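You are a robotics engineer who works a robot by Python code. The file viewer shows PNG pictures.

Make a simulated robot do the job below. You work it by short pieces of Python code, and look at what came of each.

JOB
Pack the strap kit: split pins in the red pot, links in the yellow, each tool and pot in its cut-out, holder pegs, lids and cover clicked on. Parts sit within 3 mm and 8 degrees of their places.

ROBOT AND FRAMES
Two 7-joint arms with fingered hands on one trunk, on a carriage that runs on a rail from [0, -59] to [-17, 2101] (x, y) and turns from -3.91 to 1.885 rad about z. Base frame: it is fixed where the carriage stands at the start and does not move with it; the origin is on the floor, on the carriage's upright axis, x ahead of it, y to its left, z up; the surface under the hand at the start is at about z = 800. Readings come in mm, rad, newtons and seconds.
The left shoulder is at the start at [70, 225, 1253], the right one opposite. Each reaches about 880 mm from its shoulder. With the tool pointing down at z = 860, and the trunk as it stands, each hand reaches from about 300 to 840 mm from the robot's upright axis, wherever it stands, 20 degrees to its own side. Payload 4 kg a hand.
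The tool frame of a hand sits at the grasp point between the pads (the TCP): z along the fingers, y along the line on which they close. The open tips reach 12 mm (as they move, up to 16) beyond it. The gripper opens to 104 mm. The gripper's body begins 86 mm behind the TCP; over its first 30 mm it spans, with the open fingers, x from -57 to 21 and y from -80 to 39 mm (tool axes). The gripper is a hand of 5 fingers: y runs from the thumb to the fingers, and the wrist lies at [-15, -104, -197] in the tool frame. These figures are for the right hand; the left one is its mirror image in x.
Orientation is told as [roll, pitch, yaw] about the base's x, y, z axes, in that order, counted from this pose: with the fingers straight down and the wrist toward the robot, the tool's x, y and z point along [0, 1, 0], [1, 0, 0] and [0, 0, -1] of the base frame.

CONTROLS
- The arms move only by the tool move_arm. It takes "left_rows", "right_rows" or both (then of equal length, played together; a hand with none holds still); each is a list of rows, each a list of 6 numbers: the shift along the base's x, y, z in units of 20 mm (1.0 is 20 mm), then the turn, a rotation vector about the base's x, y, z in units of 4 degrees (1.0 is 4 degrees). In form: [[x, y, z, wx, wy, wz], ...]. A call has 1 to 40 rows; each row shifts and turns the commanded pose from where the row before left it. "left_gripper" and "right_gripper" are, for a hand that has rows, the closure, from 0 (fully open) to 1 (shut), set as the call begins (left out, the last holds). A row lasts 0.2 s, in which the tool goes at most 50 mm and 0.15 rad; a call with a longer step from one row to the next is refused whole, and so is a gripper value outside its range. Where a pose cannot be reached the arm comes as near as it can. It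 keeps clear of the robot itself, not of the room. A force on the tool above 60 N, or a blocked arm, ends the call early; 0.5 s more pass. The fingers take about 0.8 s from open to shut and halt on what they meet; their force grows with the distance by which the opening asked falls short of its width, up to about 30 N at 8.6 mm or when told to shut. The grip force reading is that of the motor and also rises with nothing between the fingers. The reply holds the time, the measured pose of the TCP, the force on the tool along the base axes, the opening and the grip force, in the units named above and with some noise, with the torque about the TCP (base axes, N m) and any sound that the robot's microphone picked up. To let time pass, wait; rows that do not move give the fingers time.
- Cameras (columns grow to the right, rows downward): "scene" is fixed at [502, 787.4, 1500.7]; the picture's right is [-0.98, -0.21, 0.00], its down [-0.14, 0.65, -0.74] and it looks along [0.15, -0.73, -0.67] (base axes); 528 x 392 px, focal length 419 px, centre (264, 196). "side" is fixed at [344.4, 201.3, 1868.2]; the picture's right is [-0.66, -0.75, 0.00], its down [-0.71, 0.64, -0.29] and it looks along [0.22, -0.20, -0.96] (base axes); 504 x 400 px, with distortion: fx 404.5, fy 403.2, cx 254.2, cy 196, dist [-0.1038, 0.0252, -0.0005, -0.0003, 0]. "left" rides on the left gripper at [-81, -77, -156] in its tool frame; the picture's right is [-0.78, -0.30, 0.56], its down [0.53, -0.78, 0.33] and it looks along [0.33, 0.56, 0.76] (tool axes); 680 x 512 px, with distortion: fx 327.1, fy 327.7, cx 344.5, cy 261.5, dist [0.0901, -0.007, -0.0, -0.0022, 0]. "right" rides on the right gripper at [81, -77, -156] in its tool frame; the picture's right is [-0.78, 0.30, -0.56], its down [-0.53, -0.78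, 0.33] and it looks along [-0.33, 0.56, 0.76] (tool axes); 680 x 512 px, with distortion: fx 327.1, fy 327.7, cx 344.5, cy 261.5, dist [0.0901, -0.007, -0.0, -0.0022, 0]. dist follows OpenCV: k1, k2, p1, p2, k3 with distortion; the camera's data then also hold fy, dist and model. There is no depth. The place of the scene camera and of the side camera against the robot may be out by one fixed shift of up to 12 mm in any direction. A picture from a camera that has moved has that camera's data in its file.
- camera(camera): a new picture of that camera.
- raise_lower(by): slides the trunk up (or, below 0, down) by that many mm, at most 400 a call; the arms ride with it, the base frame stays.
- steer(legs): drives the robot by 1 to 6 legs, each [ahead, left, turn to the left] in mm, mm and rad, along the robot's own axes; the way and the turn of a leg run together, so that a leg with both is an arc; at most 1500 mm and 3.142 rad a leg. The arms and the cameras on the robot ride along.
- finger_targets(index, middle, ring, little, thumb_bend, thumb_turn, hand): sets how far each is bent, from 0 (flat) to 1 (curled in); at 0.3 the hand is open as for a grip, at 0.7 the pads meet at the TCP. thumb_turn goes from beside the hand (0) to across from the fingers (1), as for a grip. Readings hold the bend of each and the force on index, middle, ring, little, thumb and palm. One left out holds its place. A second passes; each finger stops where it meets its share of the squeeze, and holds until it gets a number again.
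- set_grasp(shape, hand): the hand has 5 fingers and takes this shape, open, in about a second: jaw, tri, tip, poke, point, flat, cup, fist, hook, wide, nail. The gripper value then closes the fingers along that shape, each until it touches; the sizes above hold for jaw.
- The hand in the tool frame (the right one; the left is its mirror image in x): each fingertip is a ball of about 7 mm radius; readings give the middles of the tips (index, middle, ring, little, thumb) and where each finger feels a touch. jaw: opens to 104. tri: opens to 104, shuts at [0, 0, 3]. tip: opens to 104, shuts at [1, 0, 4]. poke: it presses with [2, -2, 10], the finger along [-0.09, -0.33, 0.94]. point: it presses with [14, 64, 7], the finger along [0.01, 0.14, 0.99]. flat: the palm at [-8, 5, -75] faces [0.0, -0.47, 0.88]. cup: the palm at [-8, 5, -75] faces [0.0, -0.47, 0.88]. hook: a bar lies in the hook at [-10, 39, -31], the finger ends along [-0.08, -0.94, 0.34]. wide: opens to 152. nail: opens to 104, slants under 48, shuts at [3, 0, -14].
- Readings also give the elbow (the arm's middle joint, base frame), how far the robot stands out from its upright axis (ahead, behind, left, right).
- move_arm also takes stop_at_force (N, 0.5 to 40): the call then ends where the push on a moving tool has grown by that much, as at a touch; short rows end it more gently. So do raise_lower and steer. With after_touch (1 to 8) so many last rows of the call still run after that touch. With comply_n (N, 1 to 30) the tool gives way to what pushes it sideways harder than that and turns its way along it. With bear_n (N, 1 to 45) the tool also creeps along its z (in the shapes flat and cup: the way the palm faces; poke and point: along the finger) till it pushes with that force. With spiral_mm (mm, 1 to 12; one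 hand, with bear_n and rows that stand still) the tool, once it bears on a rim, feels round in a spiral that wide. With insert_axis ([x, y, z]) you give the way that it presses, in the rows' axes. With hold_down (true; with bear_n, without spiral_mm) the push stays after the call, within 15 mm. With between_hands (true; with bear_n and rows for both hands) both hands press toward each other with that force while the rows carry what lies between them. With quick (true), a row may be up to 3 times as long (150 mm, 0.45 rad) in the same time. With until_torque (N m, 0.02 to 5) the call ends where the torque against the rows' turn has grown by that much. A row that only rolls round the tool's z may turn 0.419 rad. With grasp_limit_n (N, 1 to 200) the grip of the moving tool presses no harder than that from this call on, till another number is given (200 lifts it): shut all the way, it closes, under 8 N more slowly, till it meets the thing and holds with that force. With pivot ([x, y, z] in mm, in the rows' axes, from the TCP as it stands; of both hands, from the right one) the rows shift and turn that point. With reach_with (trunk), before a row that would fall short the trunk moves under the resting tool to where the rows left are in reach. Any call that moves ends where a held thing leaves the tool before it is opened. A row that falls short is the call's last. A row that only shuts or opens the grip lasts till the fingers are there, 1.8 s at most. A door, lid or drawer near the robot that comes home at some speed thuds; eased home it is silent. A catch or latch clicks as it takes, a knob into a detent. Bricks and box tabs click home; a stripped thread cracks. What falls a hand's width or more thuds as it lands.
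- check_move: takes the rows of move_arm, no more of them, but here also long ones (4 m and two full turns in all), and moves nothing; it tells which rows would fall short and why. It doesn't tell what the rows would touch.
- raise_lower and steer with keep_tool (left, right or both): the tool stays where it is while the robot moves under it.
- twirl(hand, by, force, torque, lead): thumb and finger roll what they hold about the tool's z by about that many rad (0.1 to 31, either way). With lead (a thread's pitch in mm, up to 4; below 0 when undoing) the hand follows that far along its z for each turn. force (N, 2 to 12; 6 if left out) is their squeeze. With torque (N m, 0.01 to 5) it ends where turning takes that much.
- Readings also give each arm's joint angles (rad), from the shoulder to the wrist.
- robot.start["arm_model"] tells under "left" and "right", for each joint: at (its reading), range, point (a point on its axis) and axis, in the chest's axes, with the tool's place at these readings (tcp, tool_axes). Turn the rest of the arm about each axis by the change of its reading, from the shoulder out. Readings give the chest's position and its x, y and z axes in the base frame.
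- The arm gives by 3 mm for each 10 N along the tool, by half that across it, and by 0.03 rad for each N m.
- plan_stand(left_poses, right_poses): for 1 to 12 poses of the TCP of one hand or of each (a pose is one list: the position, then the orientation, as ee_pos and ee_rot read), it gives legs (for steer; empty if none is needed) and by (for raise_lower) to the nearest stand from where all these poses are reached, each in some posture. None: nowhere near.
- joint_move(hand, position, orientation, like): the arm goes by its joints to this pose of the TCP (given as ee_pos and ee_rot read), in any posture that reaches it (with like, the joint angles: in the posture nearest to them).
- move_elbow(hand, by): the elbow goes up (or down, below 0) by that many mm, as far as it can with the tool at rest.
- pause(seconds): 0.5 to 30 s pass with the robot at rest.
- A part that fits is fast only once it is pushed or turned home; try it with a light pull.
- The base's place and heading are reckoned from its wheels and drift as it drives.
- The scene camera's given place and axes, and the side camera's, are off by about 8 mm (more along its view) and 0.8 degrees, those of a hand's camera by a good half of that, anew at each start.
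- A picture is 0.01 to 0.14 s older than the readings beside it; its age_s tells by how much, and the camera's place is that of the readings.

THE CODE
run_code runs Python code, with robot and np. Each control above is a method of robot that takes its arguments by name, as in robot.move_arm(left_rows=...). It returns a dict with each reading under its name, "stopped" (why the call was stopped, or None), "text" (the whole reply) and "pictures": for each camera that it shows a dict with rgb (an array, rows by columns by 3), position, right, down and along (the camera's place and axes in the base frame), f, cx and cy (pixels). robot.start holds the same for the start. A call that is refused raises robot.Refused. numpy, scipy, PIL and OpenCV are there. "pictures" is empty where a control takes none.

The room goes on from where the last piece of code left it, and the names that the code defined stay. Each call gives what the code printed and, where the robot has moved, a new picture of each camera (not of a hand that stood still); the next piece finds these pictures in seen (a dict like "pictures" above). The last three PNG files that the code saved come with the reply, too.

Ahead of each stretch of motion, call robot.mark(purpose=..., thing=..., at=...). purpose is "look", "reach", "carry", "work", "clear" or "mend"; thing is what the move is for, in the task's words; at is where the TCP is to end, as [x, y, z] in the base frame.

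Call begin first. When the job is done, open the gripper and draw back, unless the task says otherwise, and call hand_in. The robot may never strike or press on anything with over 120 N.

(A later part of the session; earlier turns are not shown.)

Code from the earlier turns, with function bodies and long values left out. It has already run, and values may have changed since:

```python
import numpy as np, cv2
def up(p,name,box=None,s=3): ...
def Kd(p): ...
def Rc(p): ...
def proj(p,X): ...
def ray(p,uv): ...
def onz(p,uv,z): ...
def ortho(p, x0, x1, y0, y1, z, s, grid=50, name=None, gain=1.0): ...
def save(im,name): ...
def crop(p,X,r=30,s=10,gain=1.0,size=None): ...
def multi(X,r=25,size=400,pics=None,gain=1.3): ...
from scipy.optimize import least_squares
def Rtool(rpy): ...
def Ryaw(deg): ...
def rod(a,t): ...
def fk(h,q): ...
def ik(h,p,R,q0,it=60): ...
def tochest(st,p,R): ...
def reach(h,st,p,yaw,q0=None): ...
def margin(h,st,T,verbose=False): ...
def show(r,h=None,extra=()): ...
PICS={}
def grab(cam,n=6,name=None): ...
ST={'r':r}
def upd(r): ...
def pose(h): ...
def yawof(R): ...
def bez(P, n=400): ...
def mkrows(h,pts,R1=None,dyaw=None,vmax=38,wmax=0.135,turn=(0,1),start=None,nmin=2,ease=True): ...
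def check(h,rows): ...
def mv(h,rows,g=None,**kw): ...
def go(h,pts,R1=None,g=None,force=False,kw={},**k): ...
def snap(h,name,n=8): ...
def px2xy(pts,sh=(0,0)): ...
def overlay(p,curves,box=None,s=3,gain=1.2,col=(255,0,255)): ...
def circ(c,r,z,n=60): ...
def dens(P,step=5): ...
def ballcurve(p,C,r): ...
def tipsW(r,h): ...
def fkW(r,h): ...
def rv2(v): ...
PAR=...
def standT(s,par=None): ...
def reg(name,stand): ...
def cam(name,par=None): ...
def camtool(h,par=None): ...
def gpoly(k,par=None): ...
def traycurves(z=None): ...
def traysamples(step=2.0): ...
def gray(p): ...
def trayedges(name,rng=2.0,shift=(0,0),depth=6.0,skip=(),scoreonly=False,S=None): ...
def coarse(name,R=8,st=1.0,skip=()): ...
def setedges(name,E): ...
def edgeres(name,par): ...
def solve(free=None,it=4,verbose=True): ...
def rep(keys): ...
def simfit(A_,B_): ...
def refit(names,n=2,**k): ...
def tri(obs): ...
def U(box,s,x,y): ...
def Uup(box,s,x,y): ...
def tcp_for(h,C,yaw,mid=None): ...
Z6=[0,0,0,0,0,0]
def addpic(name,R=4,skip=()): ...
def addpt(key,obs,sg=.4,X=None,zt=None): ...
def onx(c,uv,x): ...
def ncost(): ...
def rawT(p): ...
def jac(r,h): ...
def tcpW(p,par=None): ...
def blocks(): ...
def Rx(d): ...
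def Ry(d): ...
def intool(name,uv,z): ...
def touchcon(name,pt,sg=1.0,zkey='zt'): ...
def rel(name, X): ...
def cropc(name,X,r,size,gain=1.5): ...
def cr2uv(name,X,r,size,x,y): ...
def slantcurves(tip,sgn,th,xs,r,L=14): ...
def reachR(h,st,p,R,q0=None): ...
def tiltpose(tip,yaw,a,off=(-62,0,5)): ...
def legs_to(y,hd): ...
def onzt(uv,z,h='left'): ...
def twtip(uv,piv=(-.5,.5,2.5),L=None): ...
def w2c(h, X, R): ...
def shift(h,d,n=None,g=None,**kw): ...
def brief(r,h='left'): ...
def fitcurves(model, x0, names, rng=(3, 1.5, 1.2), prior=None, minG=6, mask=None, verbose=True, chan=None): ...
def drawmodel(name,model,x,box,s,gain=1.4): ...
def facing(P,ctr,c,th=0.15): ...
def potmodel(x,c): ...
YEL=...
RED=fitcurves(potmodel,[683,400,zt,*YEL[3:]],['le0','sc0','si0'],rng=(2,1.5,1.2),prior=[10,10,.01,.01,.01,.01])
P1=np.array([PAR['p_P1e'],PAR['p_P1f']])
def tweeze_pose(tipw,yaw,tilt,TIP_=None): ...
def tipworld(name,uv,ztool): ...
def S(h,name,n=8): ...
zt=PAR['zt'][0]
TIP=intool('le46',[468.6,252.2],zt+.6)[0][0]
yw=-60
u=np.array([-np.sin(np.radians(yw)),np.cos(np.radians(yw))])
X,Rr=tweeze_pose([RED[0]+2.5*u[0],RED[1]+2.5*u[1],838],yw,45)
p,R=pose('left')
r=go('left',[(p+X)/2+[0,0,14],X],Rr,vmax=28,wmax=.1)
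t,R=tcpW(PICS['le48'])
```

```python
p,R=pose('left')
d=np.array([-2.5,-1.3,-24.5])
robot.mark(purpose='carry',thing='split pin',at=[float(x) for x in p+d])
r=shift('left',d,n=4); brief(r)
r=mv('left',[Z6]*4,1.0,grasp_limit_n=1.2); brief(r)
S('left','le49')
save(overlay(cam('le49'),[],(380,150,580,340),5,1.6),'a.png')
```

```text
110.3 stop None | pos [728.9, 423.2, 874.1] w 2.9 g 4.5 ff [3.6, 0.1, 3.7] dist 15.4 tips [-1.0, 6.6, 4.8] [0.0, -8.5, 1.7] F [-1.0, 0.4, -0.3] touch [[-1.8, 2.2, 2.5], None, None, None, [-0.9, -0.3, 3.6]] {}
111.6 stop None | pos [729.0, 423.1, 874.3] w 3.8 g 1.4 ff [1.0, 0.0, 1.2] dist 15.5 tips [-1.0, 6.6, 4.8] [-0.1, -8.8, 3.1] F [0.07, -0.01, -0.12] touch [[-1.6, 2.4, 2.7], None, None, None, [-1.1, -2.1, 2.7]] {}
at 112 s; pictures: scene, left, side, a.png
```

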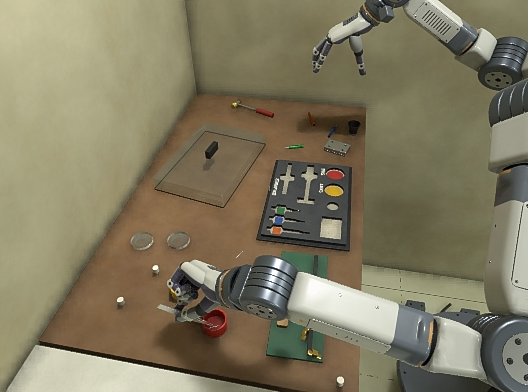

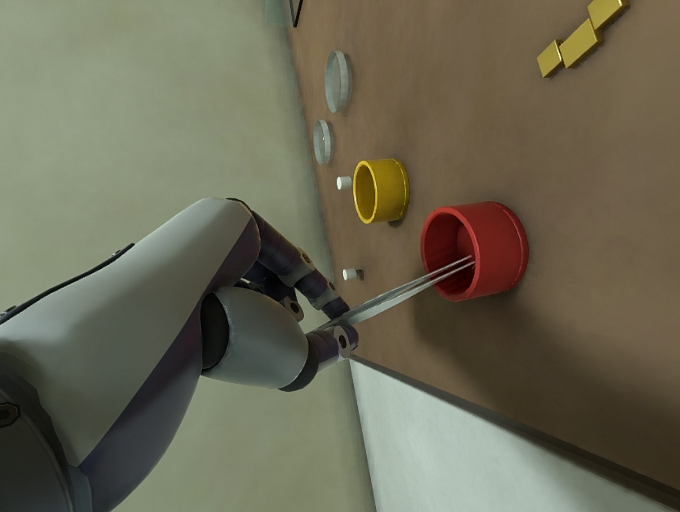

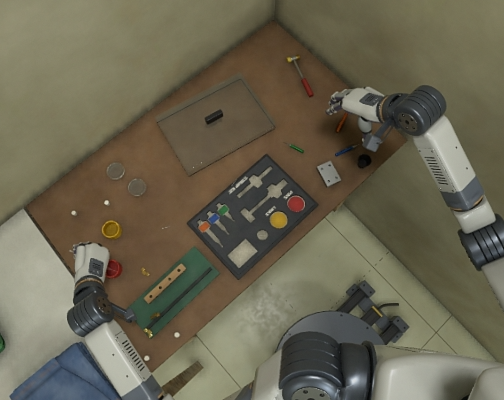

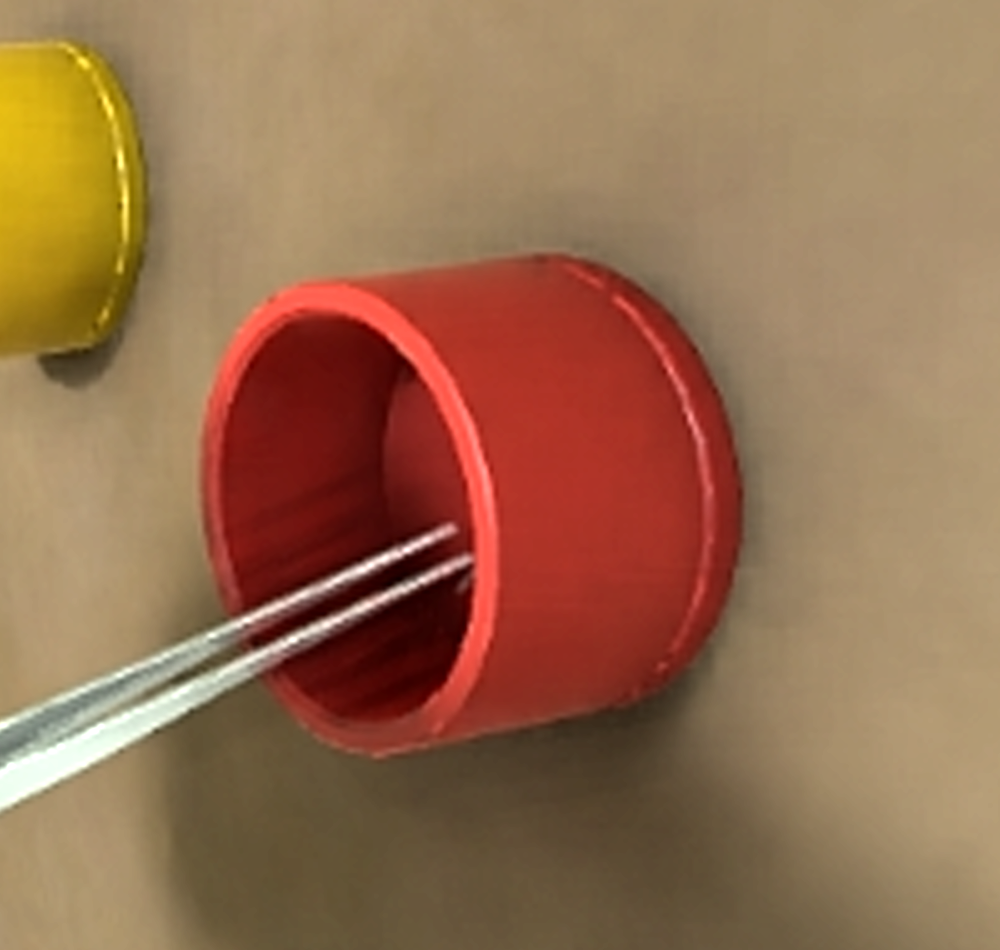

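```python
a44=[[445+240/11,225+268/11],[445+292/11,225+350/11]]; a45=[[445+190/11,225+193/11],[445+248/11,225+275/11]]
print(intool('le44',a44,zt+.6)); print(intool('le45',a45,zt+.6))
print(intool('le44',[[445+505/11,225+128/11],[445+185/11,225+425/11]],zt+.6)[1],intool('le45',[[445+430/11,225+98/11],[445+115/11,225+378/11]],zt+.6)[1])
for z in (2,4,6,8,10): print(z,onzt(np.array([472.4,258.6]),z).round(1))
P1=np.array(P1); print(P1)
ims=[]
for n in ('le44','le46','le47'):
    ims.append(ortho(cam(n),660,700,200,245,zt+.6,9,10,gain=1.2))
save(np.hstack(ims),'a.png')
```

```text
(array([[-81.6,   0.4,   7.3],
       [-81.5,  -4.5,   7.4]]), array([[730.7, 241.5, 803.1],
       [731.5, 246.3, 803.1]]))
(array([[-81.7,   3.1,   3.7],
       [-81.8,  -2. ,   3.5]]), array([[726.8, 239.6, 803.1],
       [727.3, 244.7, 803.1]]))
[[715.  250.2 803.1]
 [739.6 243.  803.1]] [[713.7 248.8 803.1]
 [737.8 240.6 803.1]]
2 [-81.5  -8.    2. ]
4 [-81.5  -7.1   4. ]
6 [-81.4  -6.2   6. ]
8 [-81.3  -5.3   8. ]
10 [-81.3  -4.3  10. ]
[[675.1932967  209.65532221 803.07628537]
 [685.32203005 233.23565201 803.0842621 ]]
at 112 s; pictures: a.png
```

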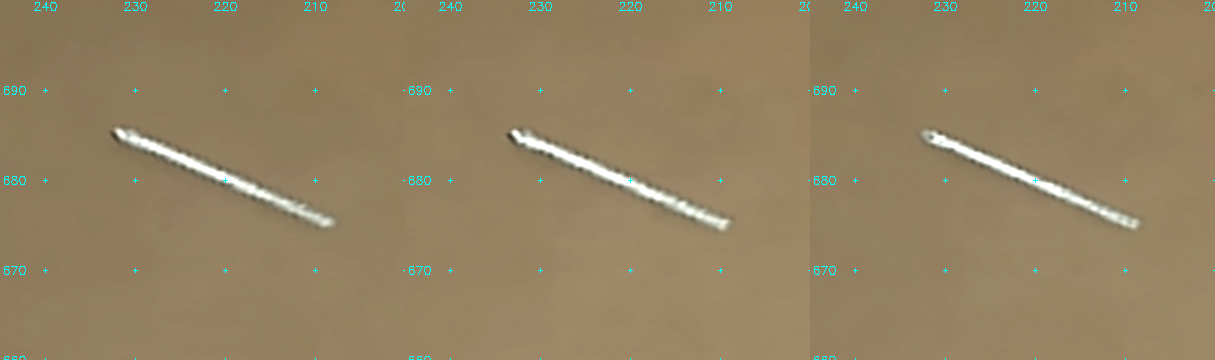

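```python
TIP=np.array([-81.4,-6.4,5.5])
X,Rr=tweeze_pose([680.2,220.8,zt+3.5],-25,45)
p,R=pose('left')
robot.mark(purpose='reach',thing='split pin',at=[float(x) for x in X])
r=go('left',[p+[4,2,22],p+[4,-5,42],(p+X)/2+[0,0,45],X+[0,0,28],X],Rr,vmax=30,wmax=.1,turn=(.15,.85)); brief(r)
S('left','le50')
t,R=tcpW(PICS['le50']); print(t+R@TIP)
save(overlay(cam('le50'),[],(440,220,510,285),13,1.5),'a.png')
```

```text
114.1 stop None | pos [705.6, 267.2, 862.6] w 0.5 g 1.5 ff [1.0, 0.0, 1.0] dist 16.2 tips [-0.7, 7.4, 3.8] [-0.1, -8.8, 3.1] F [0.2, 1.1, -0.2] touch [[-0.3, 1.7, 3.8], None, None, None, [-0.4, -1.7, 4.6]] {}
[679.16827698 221.72158867 802.9327149 ]
at 114 s; pictures: scene, left, side, a.png
```

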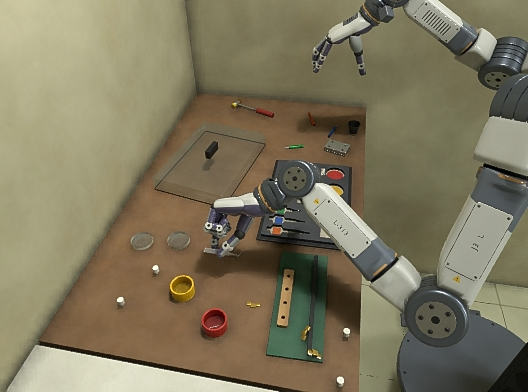

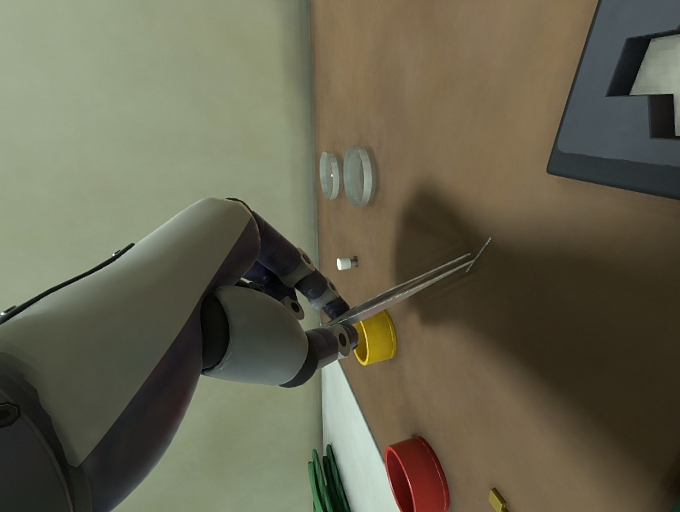

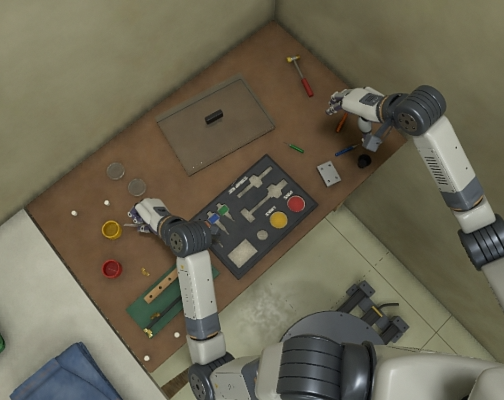

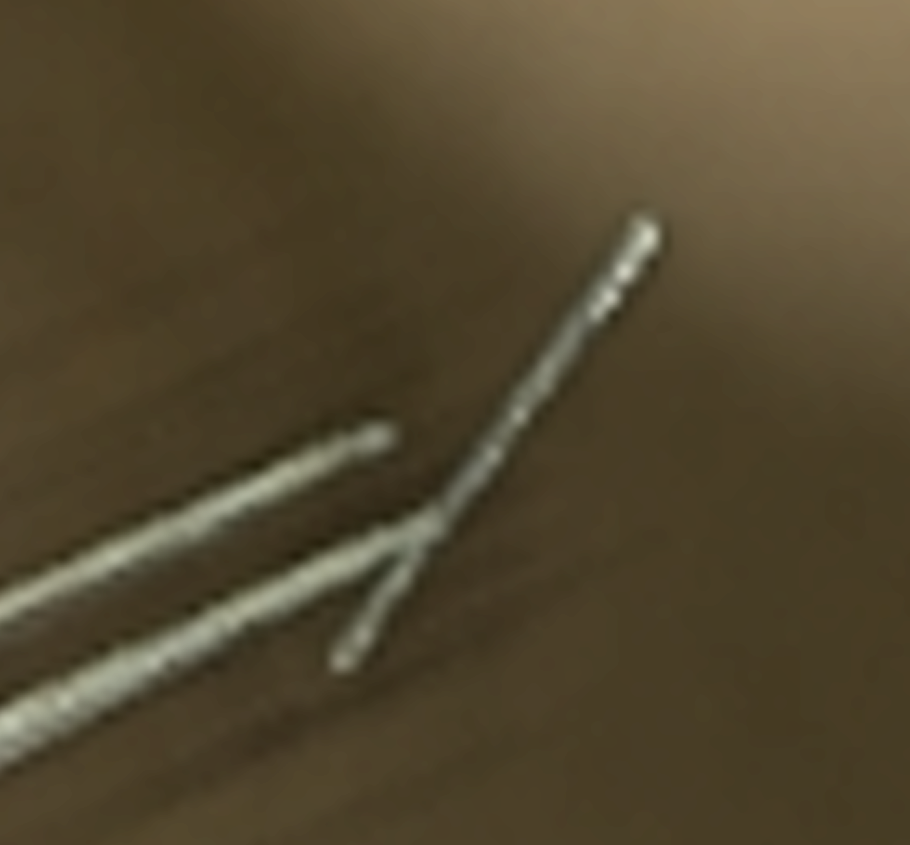

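```python
bx=(440,220)
e1=U(bx,13,647,228); e2=U(bx,13,341,663); t1=U(bx,13,385,436); t2=U(bx,13,437,522)
print(X, 'pin',intool('le50',[e1,e2],zt+.6))
print('tips on table',intool('le50',[t1,t2],zt+.6))
for dz in (1,2,3,4): print(dz,intool('le50',[t1,t2],zt+.6+dz))
print(ST['r']['left_ee_pos'],tcpW(PICS['le50'])[0],rawT(PICS['le50'])[0])
save(overlay(cam('le50'),traycurves()+[P1]+[c[0] for c in potmodel(RED,cam('le50'))],(340,0,680,512),2.4,1.5),'a.png')
```

```text
[706.79719599 266.50970768 865.93845923] pin (array([[-92.8,  -7. ,  -6.2],
       [-75.5,  -8. ,  11.2]]), array([[671.6, 207.2, 803.1],
       [681.2, 229.9, 803.1]]))
tips on table (array([[-81.7,  -3.5,   5. ],
       [-81.5,  -7.6,   5.2]]), array([[681.6, 220. , 803.1],
       [678. , 222. , 803.1]]))
1 (array([[-81.7,  -4.2,   3.6],
       [-81.5,  -8.2,   3.7]]), array([[680.5, 219.4, 804.1],
       [676.9, 221.3, 804.1]]))
2 (array([[-81.7,  -4.9,   2.1],
       [-81.6,  -8.9,   2.3]]), array([[679.4, 218.7, 805.1],
       [675.9, 220.6, 805.1]]))
3 (array([[-81.8,  -5.6,   0.7],
       [-81.6,  -9.6,   0.8]]), array([[678.3, 218. , 806.1],
       [674.8, 219.9, 806.1]]))
4 (array([[-81.8,  -6.3,  -0.8],
       [-81.7, -10.2,  -0.6]]), array([[677.2, 217.4, 807.1],
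       [673.8, 219.2, 807.1]]))
[705.6, 267.2, 862.6] [707.67828254 267.52286829 864.46800858] [705.73601634 267.17704449 862.89349282]
at 114 s; pictures: a.png
```

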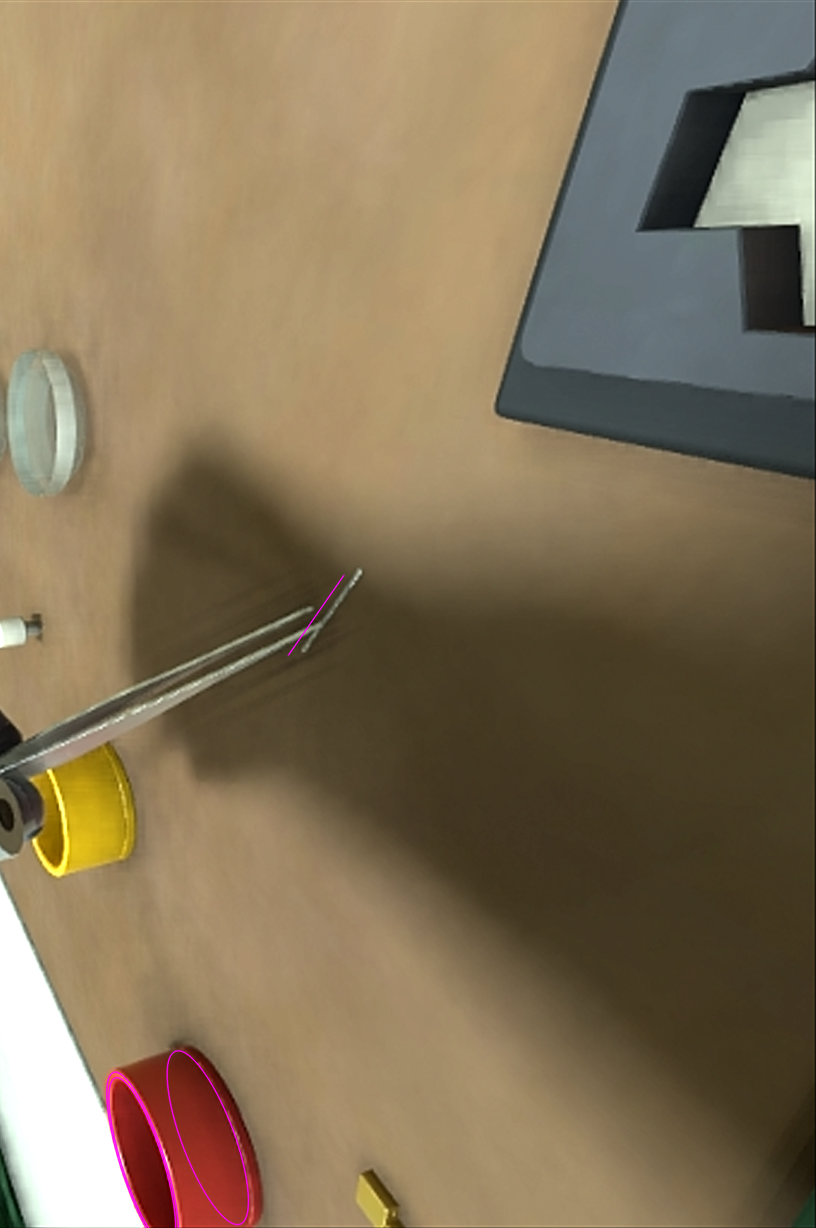

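```python
p,R=pose('left')
robot.mark(purpose='reach',thing='split pin',at=[float(p[0]),float(p[1]),float(p[2]-4.2)])
r=shift('left',[0,0,-4.2],n=2); brief(r)
S('left','le51')
save(np.hstack([overlay(cam(n),[],(445,225,500,280),11,1.8) for n in ('le50','le51')]),'a.png')
```

```text
114.7 stop None | pos [705.7, 267.6, 861.1] w 0.5 g 1.5 ff [1.0, 0.0, 1.1] dist 16.2 tips [-0.7, 7.4, 3.8] [-0.1, -8.8, 3.1] F [0.0, -0.5, 0.0] touch [[-1.1, 2.1, 3.5], None, None, None, [-1.1, -2.4, 4.4]] {}
at 115 s; pictures: scene, left, side, a.png
```

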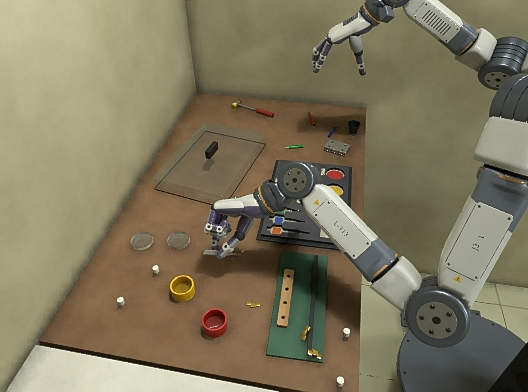

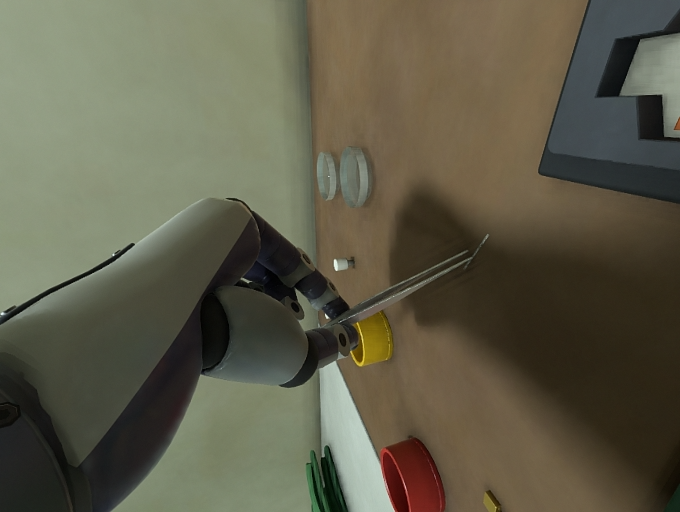

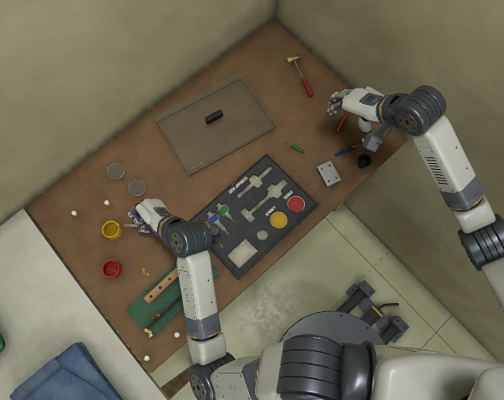

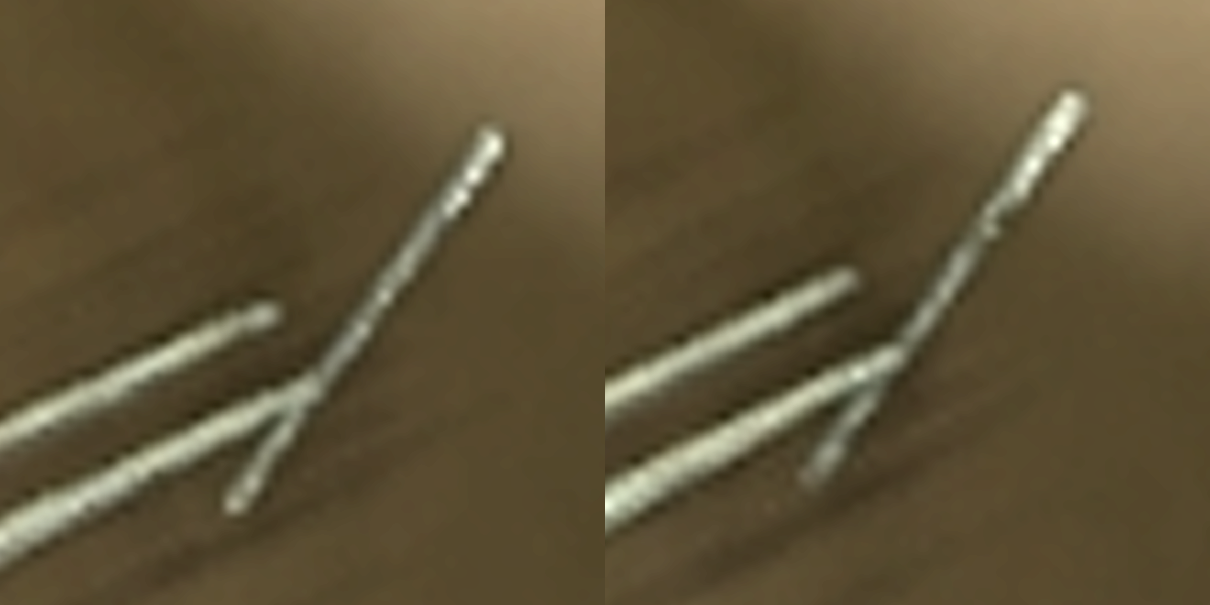

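```python
p,R=pose('left')
d=np.array([-.906,.42,0])*2.0
robot.mark(purpose='reach',thing='split pin',at=[float(x) for x in p+d+[0,0,-.8]])
r=mv('left',[[0,0,3/20,0,0,0],[d[0]/20,d[1]/20,0,0,0,0],Z6,[0,0,-3.8/20,0,0,0]]); brief(r)
S('left','le52')
save(np.hstack([overlay(cam(n),[],(445,225,500,280),11,1.8) for n in ('le51','le52')]),'a.png')
```

```text
115.8 stop None | pos [705.4, 267.6, 859.6] w 0.5 g 1.1 ff [1.0, 0.0, 1.0] dist 16.2 tips [-0.7, 7.4, 3.8] [-0.1, -8.8, 3.1] F [0.2, -0.8, -0.4] touch [[-0.8, 1.8, 4.0], None, None, None, [-1.2, -1.7, 3.9]] {}
at 116 s; pictures: scene, side, a.png
```

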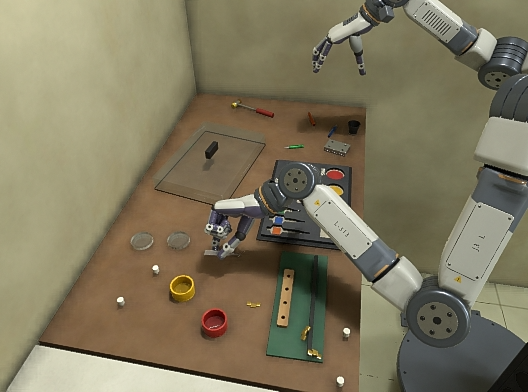

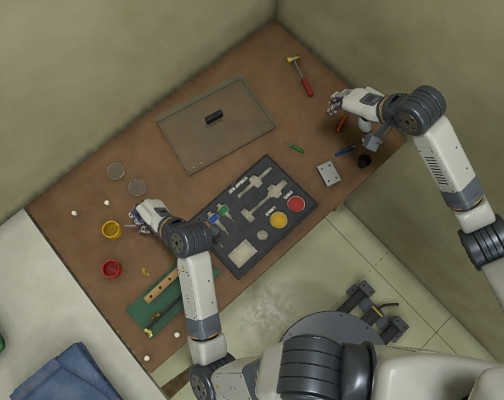

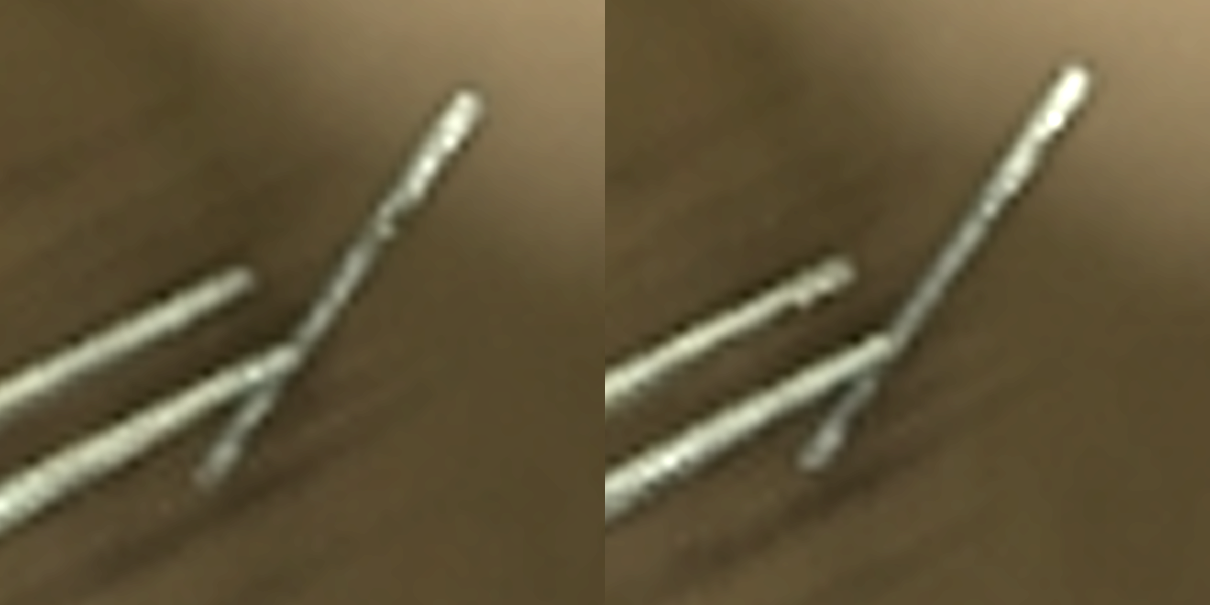

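```python
def track(A,B,pts):
    a=cv2.cvtColor(PICS[A]['rgb'],cv2.COLOR_RGB2GRAY); b=cv2.cvtColor(PICS[B]['rgb'],cv2.COLOR_RGB2GRAY)
    q,st,err=cv2.calcOpticalFlowPyrLK(a,b,np.float32(pts).reshape(-1,1,2),None,winSize=(13,13),maxLevel=3)
    return q.reshape(-1,2)
pts=np.array([[547,172],[606,96],[627,37],[650,137],[668,93],[497,490],[505,503],[388,450],[416,437],[346,263],[356,262],[358,150],[357,205],[392,355]],float)
q1=track('le50','le51',pts); q2=track('le51','le52',q1)
print(np.c_[pts,q1-pts,q2-q1].round(1))
zs=np.array([zt+7,818,818,818,818,zt+4,zt+4,zt+24.5,zt+24.5,zt+15,zt+3,zt+8,zt+8,zt])
c=cam('le50'); Xs=np.array([onz(c,u,z) for u,z in zip(pts,zs)]).reshape(-1,3)
def pnp(c,Xs,uv,sr=.01,st=5):
    def mk(x):
        q=dict(c); q['position']=c['position']+x[:3]; Rr=(rv2(x[3:])@Rc(c).T).T; q['right'],q['down'],q['along']=Rr; return q
    s=least_squares(lambda x:np.r_[(proj(mk(x),Xs)-uv).ravel(),x[:3]/st*.3,x[3:]/sr*.3],np.zeros(6),loss='cauchy',f_scale=.4)
    return mk(s.x),s.x,np.median(np.abs(s.fun))
c1,x1,e1_=pnp(c,Xs,q1); c2,x2,e2_=pnp(c,Xs,q2); print(x1.round(4),e1_,x2.round(4),e2_)
bx=(445,225)
for cc,pp in ((c,[(493,142),(234,505),(268,316),(312,388)]),(c1,[(467,102),(210,478),(243,278),(288,354)]),(c2,[(468,80),(207,462),(237,268),(283,343)])):
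    print(np.atleast_2d(onz(cc,np.array([U(bx,11,*q) for q in pp]),zt+.6-3))[:,:2].round(1).tolist())
```

```text
[[ 5.47e+02  1.72e+02 -8.30e+00  1.00e+00 -4.20e+00 -3.00e-01]
 [ 6.06e+02  9.60e+01 -1.05e+01  8.00e-01 -6.60e+00  5.00e-01]
 [ 6.27e+02  3.70e+01 -1.13e+01  6.00e-01 -7.30e+00  1.40e+00]
 [ 6.50e+02  1.37e+02 -1.14e+01  1.20e+00 -7.60e+00  0.00e+00]
 [ 6.68e+02  9.30e+01 -1.14e+01  8.00e-01 -8.20e+00  8.00e-01]
 [ 4.97e+02  4.90e+02 -5.30e+00  2.50e+00 -2.50e+00 -1.70e+00]
 [ 5.05e+02  5.03e+02 -5.40e+00  2.60e+00 -2.80e+00 -2.00e+00]
 [ 3.88e+02  4.50e+02 -4.20e+00  2.00e+00 -1.30e+00 -1.10e+00]
 [ 4.16e+02  4.37e+02 -3.90e+00  1.70e+00 -1.20e+00 -7.00e-01]
 [ 3.46e+02  2.63e+02 -3.30e+00  6.00e-01 -8.00e-01 -3.00e-01]
 [ 3.56e+02  2.62e+02 -3.10e+00  9.00e-01 -9.00e-01 -2.00e-01]
 [ 3.58e+02  1.50e+02 -3.50e+00  1.20e+00 -1.00e+00 -1.00e-01]
 [ 3.57e+02  2.05e+02 -3.60e+00  1.10e+00 -1.00e+00 -2.00e-01]
 [ 3.92e+02  3.55e+02 -3.80e+00  1.60e+00 -7.00e-01 -9.00e-01]]
[-2.7720e-01  2.4510e-01 -2.8544e+00 -1.9000e-03  6.0000e-04 -2.4000e-03] 0.07354738527430865 [-1.4312e+00  9.4800e-02 -3.5990e+00 -1.4000e-03 -3.0000e-04 -2.6000e-03] 0.09141006721847682
[[674.5, 209.0], [684.4, 232.1], [685.0, 222.2], [681.3, 224.2]]
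[[673.2, 206.1], [682.8, 229.0], [683.5, 218.9], [679.7, 221.0]]
[[671.7, 204.7], [681.5, 227.8], [682.3, 218.2], [678.5, 220.2]]
at 116 s; pictures: none, as the robot has not moved
```

```python
p,R=pose('left')
d=np.array([-.906,.42,0])*2.6
robot.mark(purpose='mend',thing='split pin',at=[float(x) for x in p+d+[0,0,7]])
r=mv('left',[[0,0,7/20,0,0,0],[d[0]/20,d[1]/20,0,0,0,0]]); brief(r)
S('left','le53')
q3=track('le52','le53',q2); c3,x3,e3_=pnp(c,Xs,q3); print((x3-x2).round(4),e3_)
save(np.hstack([overlay(cam(n),[],(445,225,505,280),10,1.8) for n in ('le52','le53')]),'a.png')
```

```text
116.4 stop None | pos [704.6, 267.6, 866.6] w 0.5 g 1.2 ff [1.0, 0.0, 1.0] dist 16.2 tips [-0.7, 7.4, 3.8] [-0.1, -8.8, 3.1] F [0.9, -0.4, 0.2] touch [[-0.7, 2.0, 3.8], None, None, None, [-0.5, -2.6, 3.5]] {}
[-2.1124e+00  6.1700e-01  6.7908e+00  2.0000e-04 -1.1000e-03  4.0000e-04] 0.17276596837673708
at 116 s; pictures: scene, left, side, a.png
```

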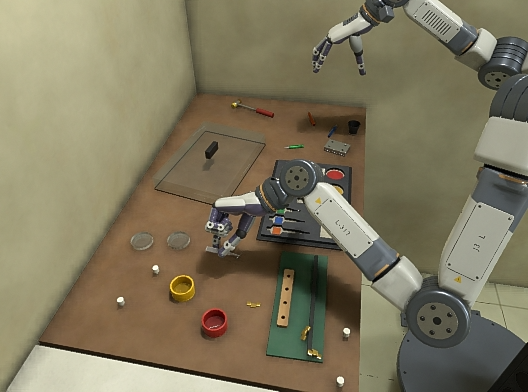

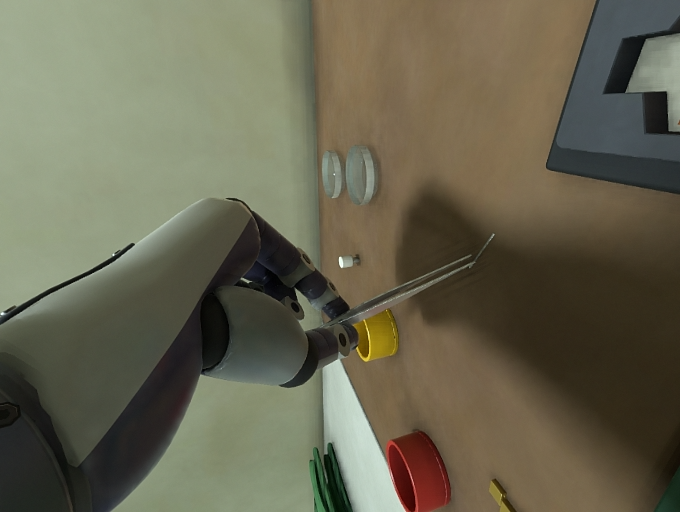

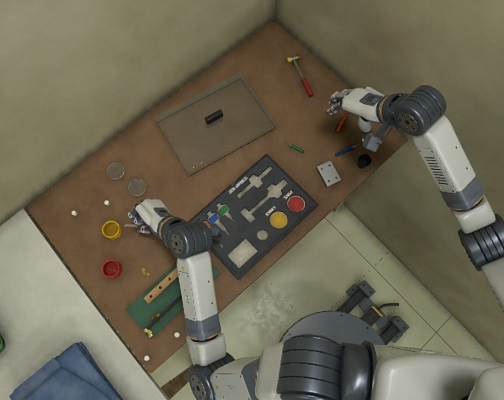

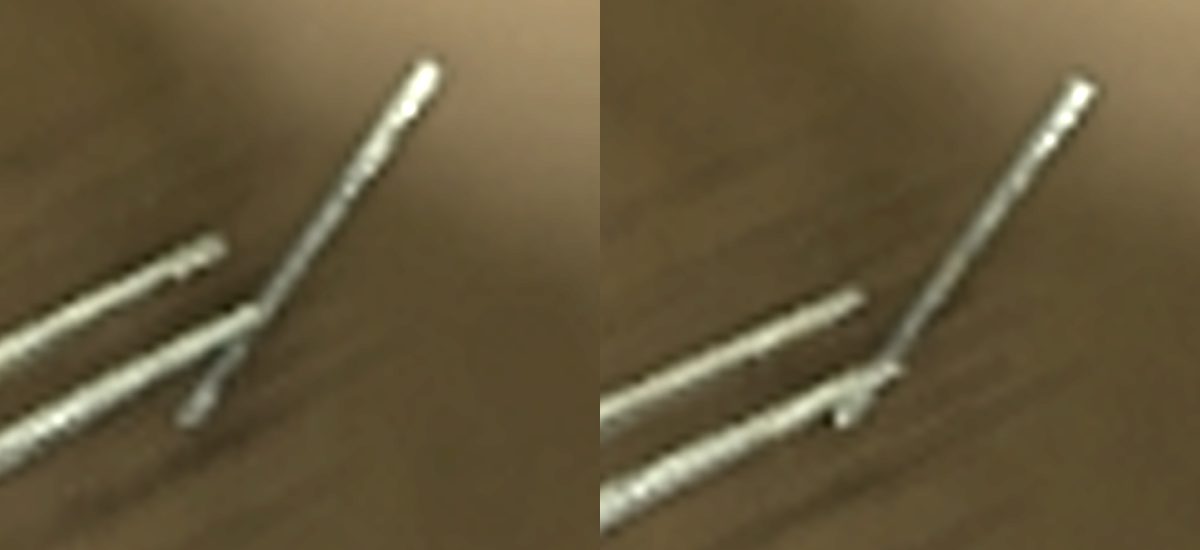

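```python
p,R=pose('left')
d=np.array([-.42,-.906,0])*4
robot.mark(purpose='reach',thing='split pin',at=[float(x) for x in p+d+[0,0,-6.5]])
r=mv('left',[[d[0]/20,d[1]/20,-1/20,0,0,0],[0,0,-3.5/20,0,0,0],[0,0,-2/20,0,0,0]]); brief(r)
S('left','le54')
q4=track('le53','le54',q3); c4,x4,e4_=pnp(c,Xs,q4); print((x4-x3).round(4),(x4-x2).round(2),e4_)
save(np.hstack([overlay(cam(n),[],(445,225,505,280),10,1.8) for n in ('le53','le54')]),'a.png')
```

```text
117.3 stop None | pos [701.2, 265.3, 859.9] w 0.5 g 1.2 ff [1.0, 0.0, 1.0] dist 16.2 tips [-0.7, 7.4, 3.8] [-0.1, -8.8, 3.1] F [0.2, 0.3, -0.2] touch [[-1.1, 2.0, 3.3], None, None, None, [-1.7, -1.4, 3.7]] {}
[-1.6900e+00 -2.9169e+00 -6.7583e+00  1.1000e-03  1.9000e-03  3.0000e-04] [-3.8  -2.3   0.03  0.    0.    0.  ] 0.16733313958994245
at 117 s; pictures: scene, left, side, a.png
```

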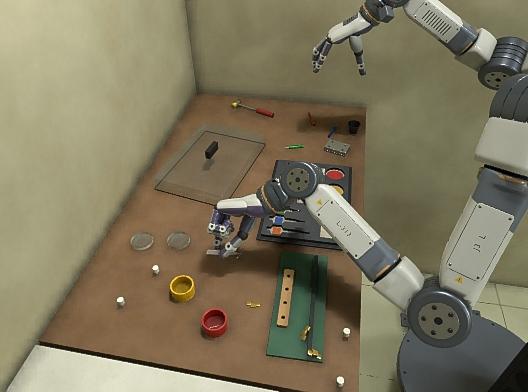

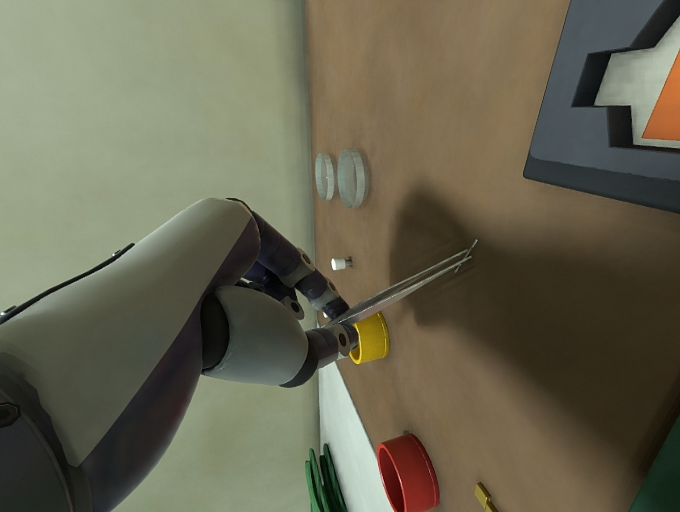

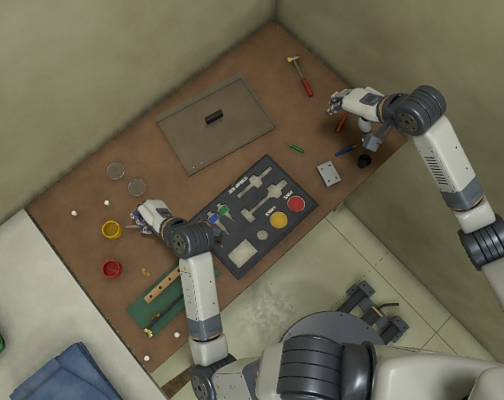

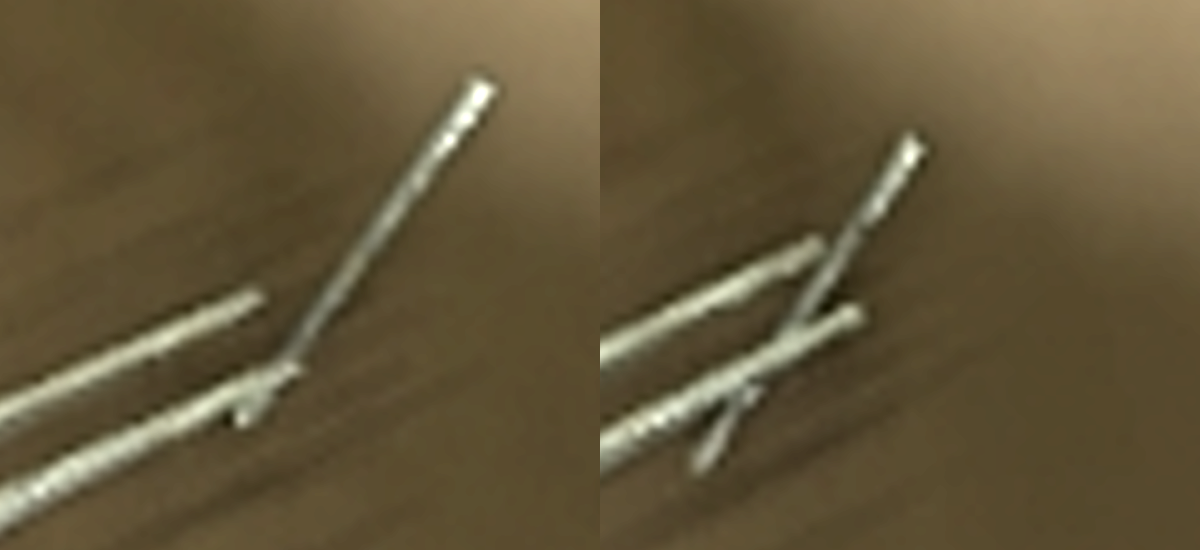

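```python
p,R=pose('left')
r=mv('left',[Z6]*4,1.0,grasp_limit_n=4.5); brief(r)
S('left','le55')
save(np.hstack([overlay(cam(n),[],(445,225,505,280),10,1.8) for n in ('le54','le55')]),'a.png')
```

```text
118.3 stop None | pos [701.2, 265.2, 859.9] w 0.5 g 4.3 ff [4.1, 0.0, 4.1] dist 15.2 tips [-1.2, 7.5, 4.3] [-0.3, -7.7, 3.6] F [-0.17, -0.33, 0.26] touch [[-0.5, 1.8, 4.0], None, None, None, [-0.8, -1.6, 2.8]] {}
at 118 s; pictures: scene, side, a.png
```

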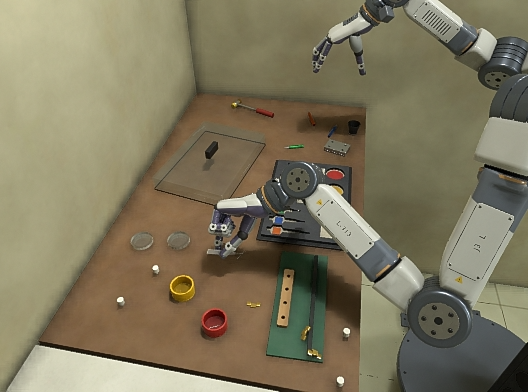

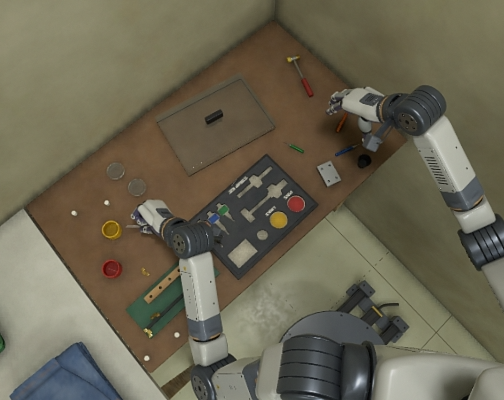

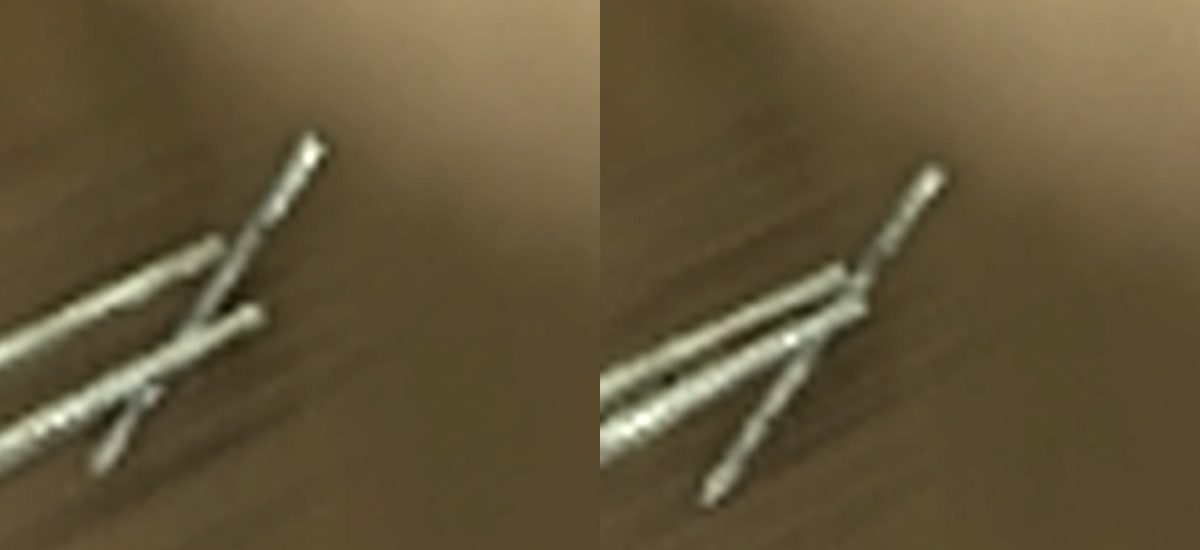

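```python
TIP=np.array([-81.6,-4.5,5.])
yw=-25
u=np.array([-np.sin(np.radians(yw)),np.cos(np.radians(yw))])
X,Rr=tweeze_pose([RED[0]-2*u[0],RED[1]-2*u[1],836],yw,45)
p,R=pose('left')
robot.mark(purpose='carry',thing='split pin',at=[float(x) for x in X])
r=go('left',[p+[0,0,20],p+[0,10,50],X+[0,-30,14],X],Rr,vmax=26,wmax=.1); brief(r)
S('left','le56')
t,R=tcpW(PICS['le56']); print(t+R@TIP)
save(drawmodel('le56',potmodel,RED,(380,130,620,350),4,1.5),'a.png')
```

```text
120.7 stop None | pos [704.9, 444.6, 896.9] w 0.5 g 4.2 ff [4.0, 0.1, 4.1] dist 15.2 tips [-1.2, 7.5, 4.3] [-0.3, -7.7, 3.6] F [0.3, -0.2, -0.7] touch [[-0.8, 2.3, 3.8], None, None, None, [-0.6, -2.5, 3.3]] {}
[680.22244515 397.81090136 837.02057764]
at 121 s; pictures: scene, left, side, a.png
```

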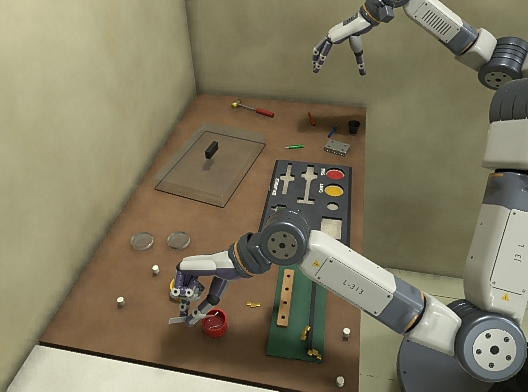

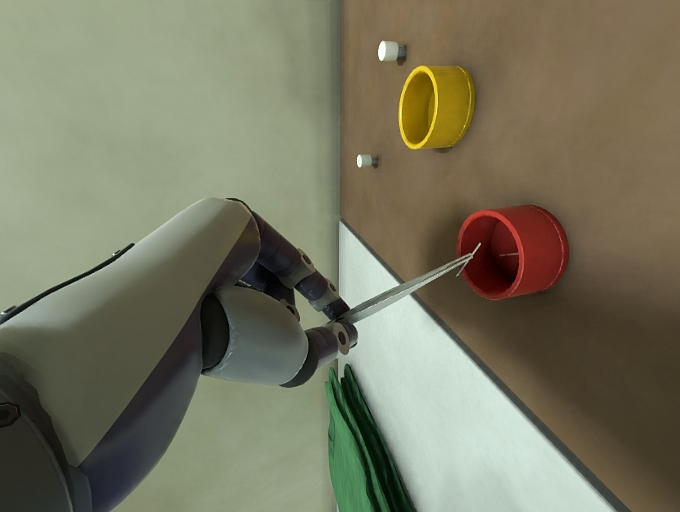

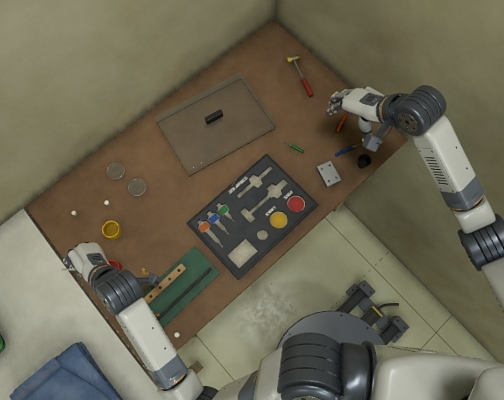

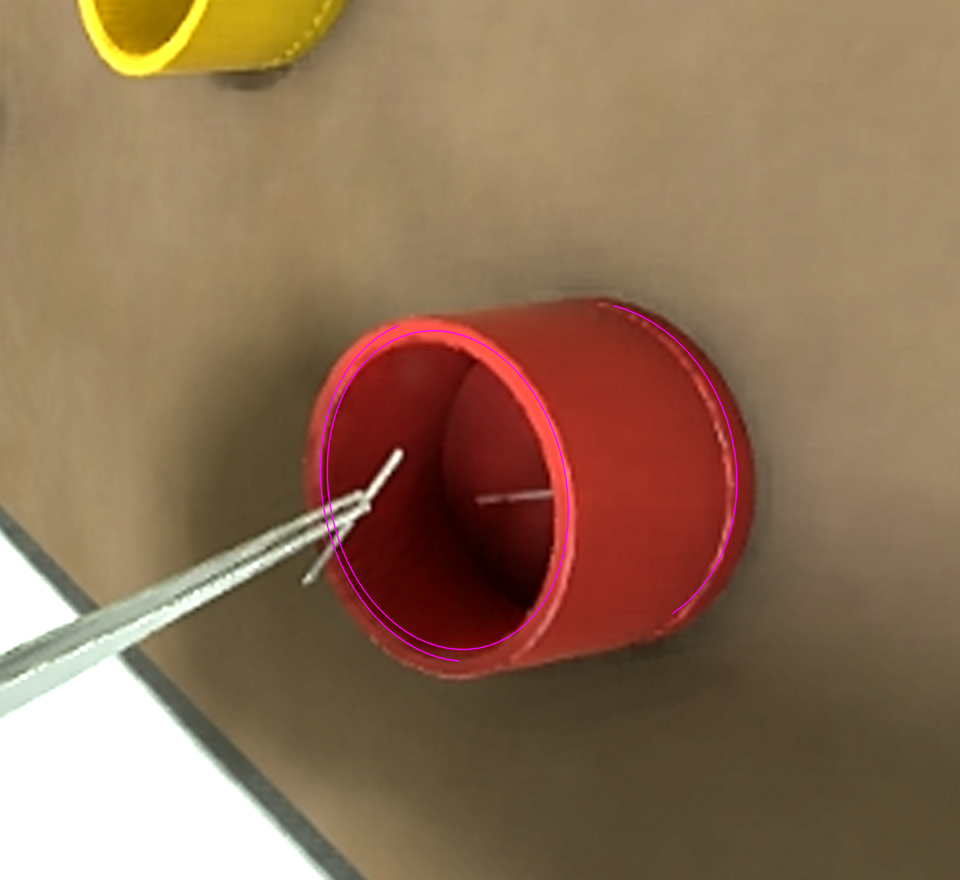

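```python
p,R=pose('left')
d=np.array([0,0,-22.])
robot.mark(purpose='carry',thing='split pin',at=[float(x) for x in p+d])
r=shift('left',d,n=4); brief(r)
r=mv('left',[Z6]*4,1.0,grasp_limit_n=1.2); brief(r)
S('left','le57')
save(overlay(cam('le57'),[],(380,150,580,340),5,1.6),'a.png')
```

```text
121.8 stop None | pos [706.4, 443.2, 873.8] w 0.5 g 4.8 ff [4.1, 0.0, 4.1] dist 15.2 tips [-1.2, 7.5, 4.3] [-0.3, -7.7, 3.6] F [1.1, -0.3, -0.3] touch [[-1.1, 2.0, 4.5], None, None, None, [-0.8, -1.8, 3.8]] {}
123.1 stop None | pos [706.4, 443.2, 874.0] w 0.0 g 1.2 ff [1.4, 0.0, 1.3] dist 16.3 tips [-1.2, 7.5, 4.3] [-0.3, -8.6, 2.2] F [-0.12, -0.06, -0.09] touch [[-0.7, 2.2, 3.8], None, None, None, [-1.0, -2.2, 4.0]] {}
at 123 s; pictures: scene, left, side, a.png
```

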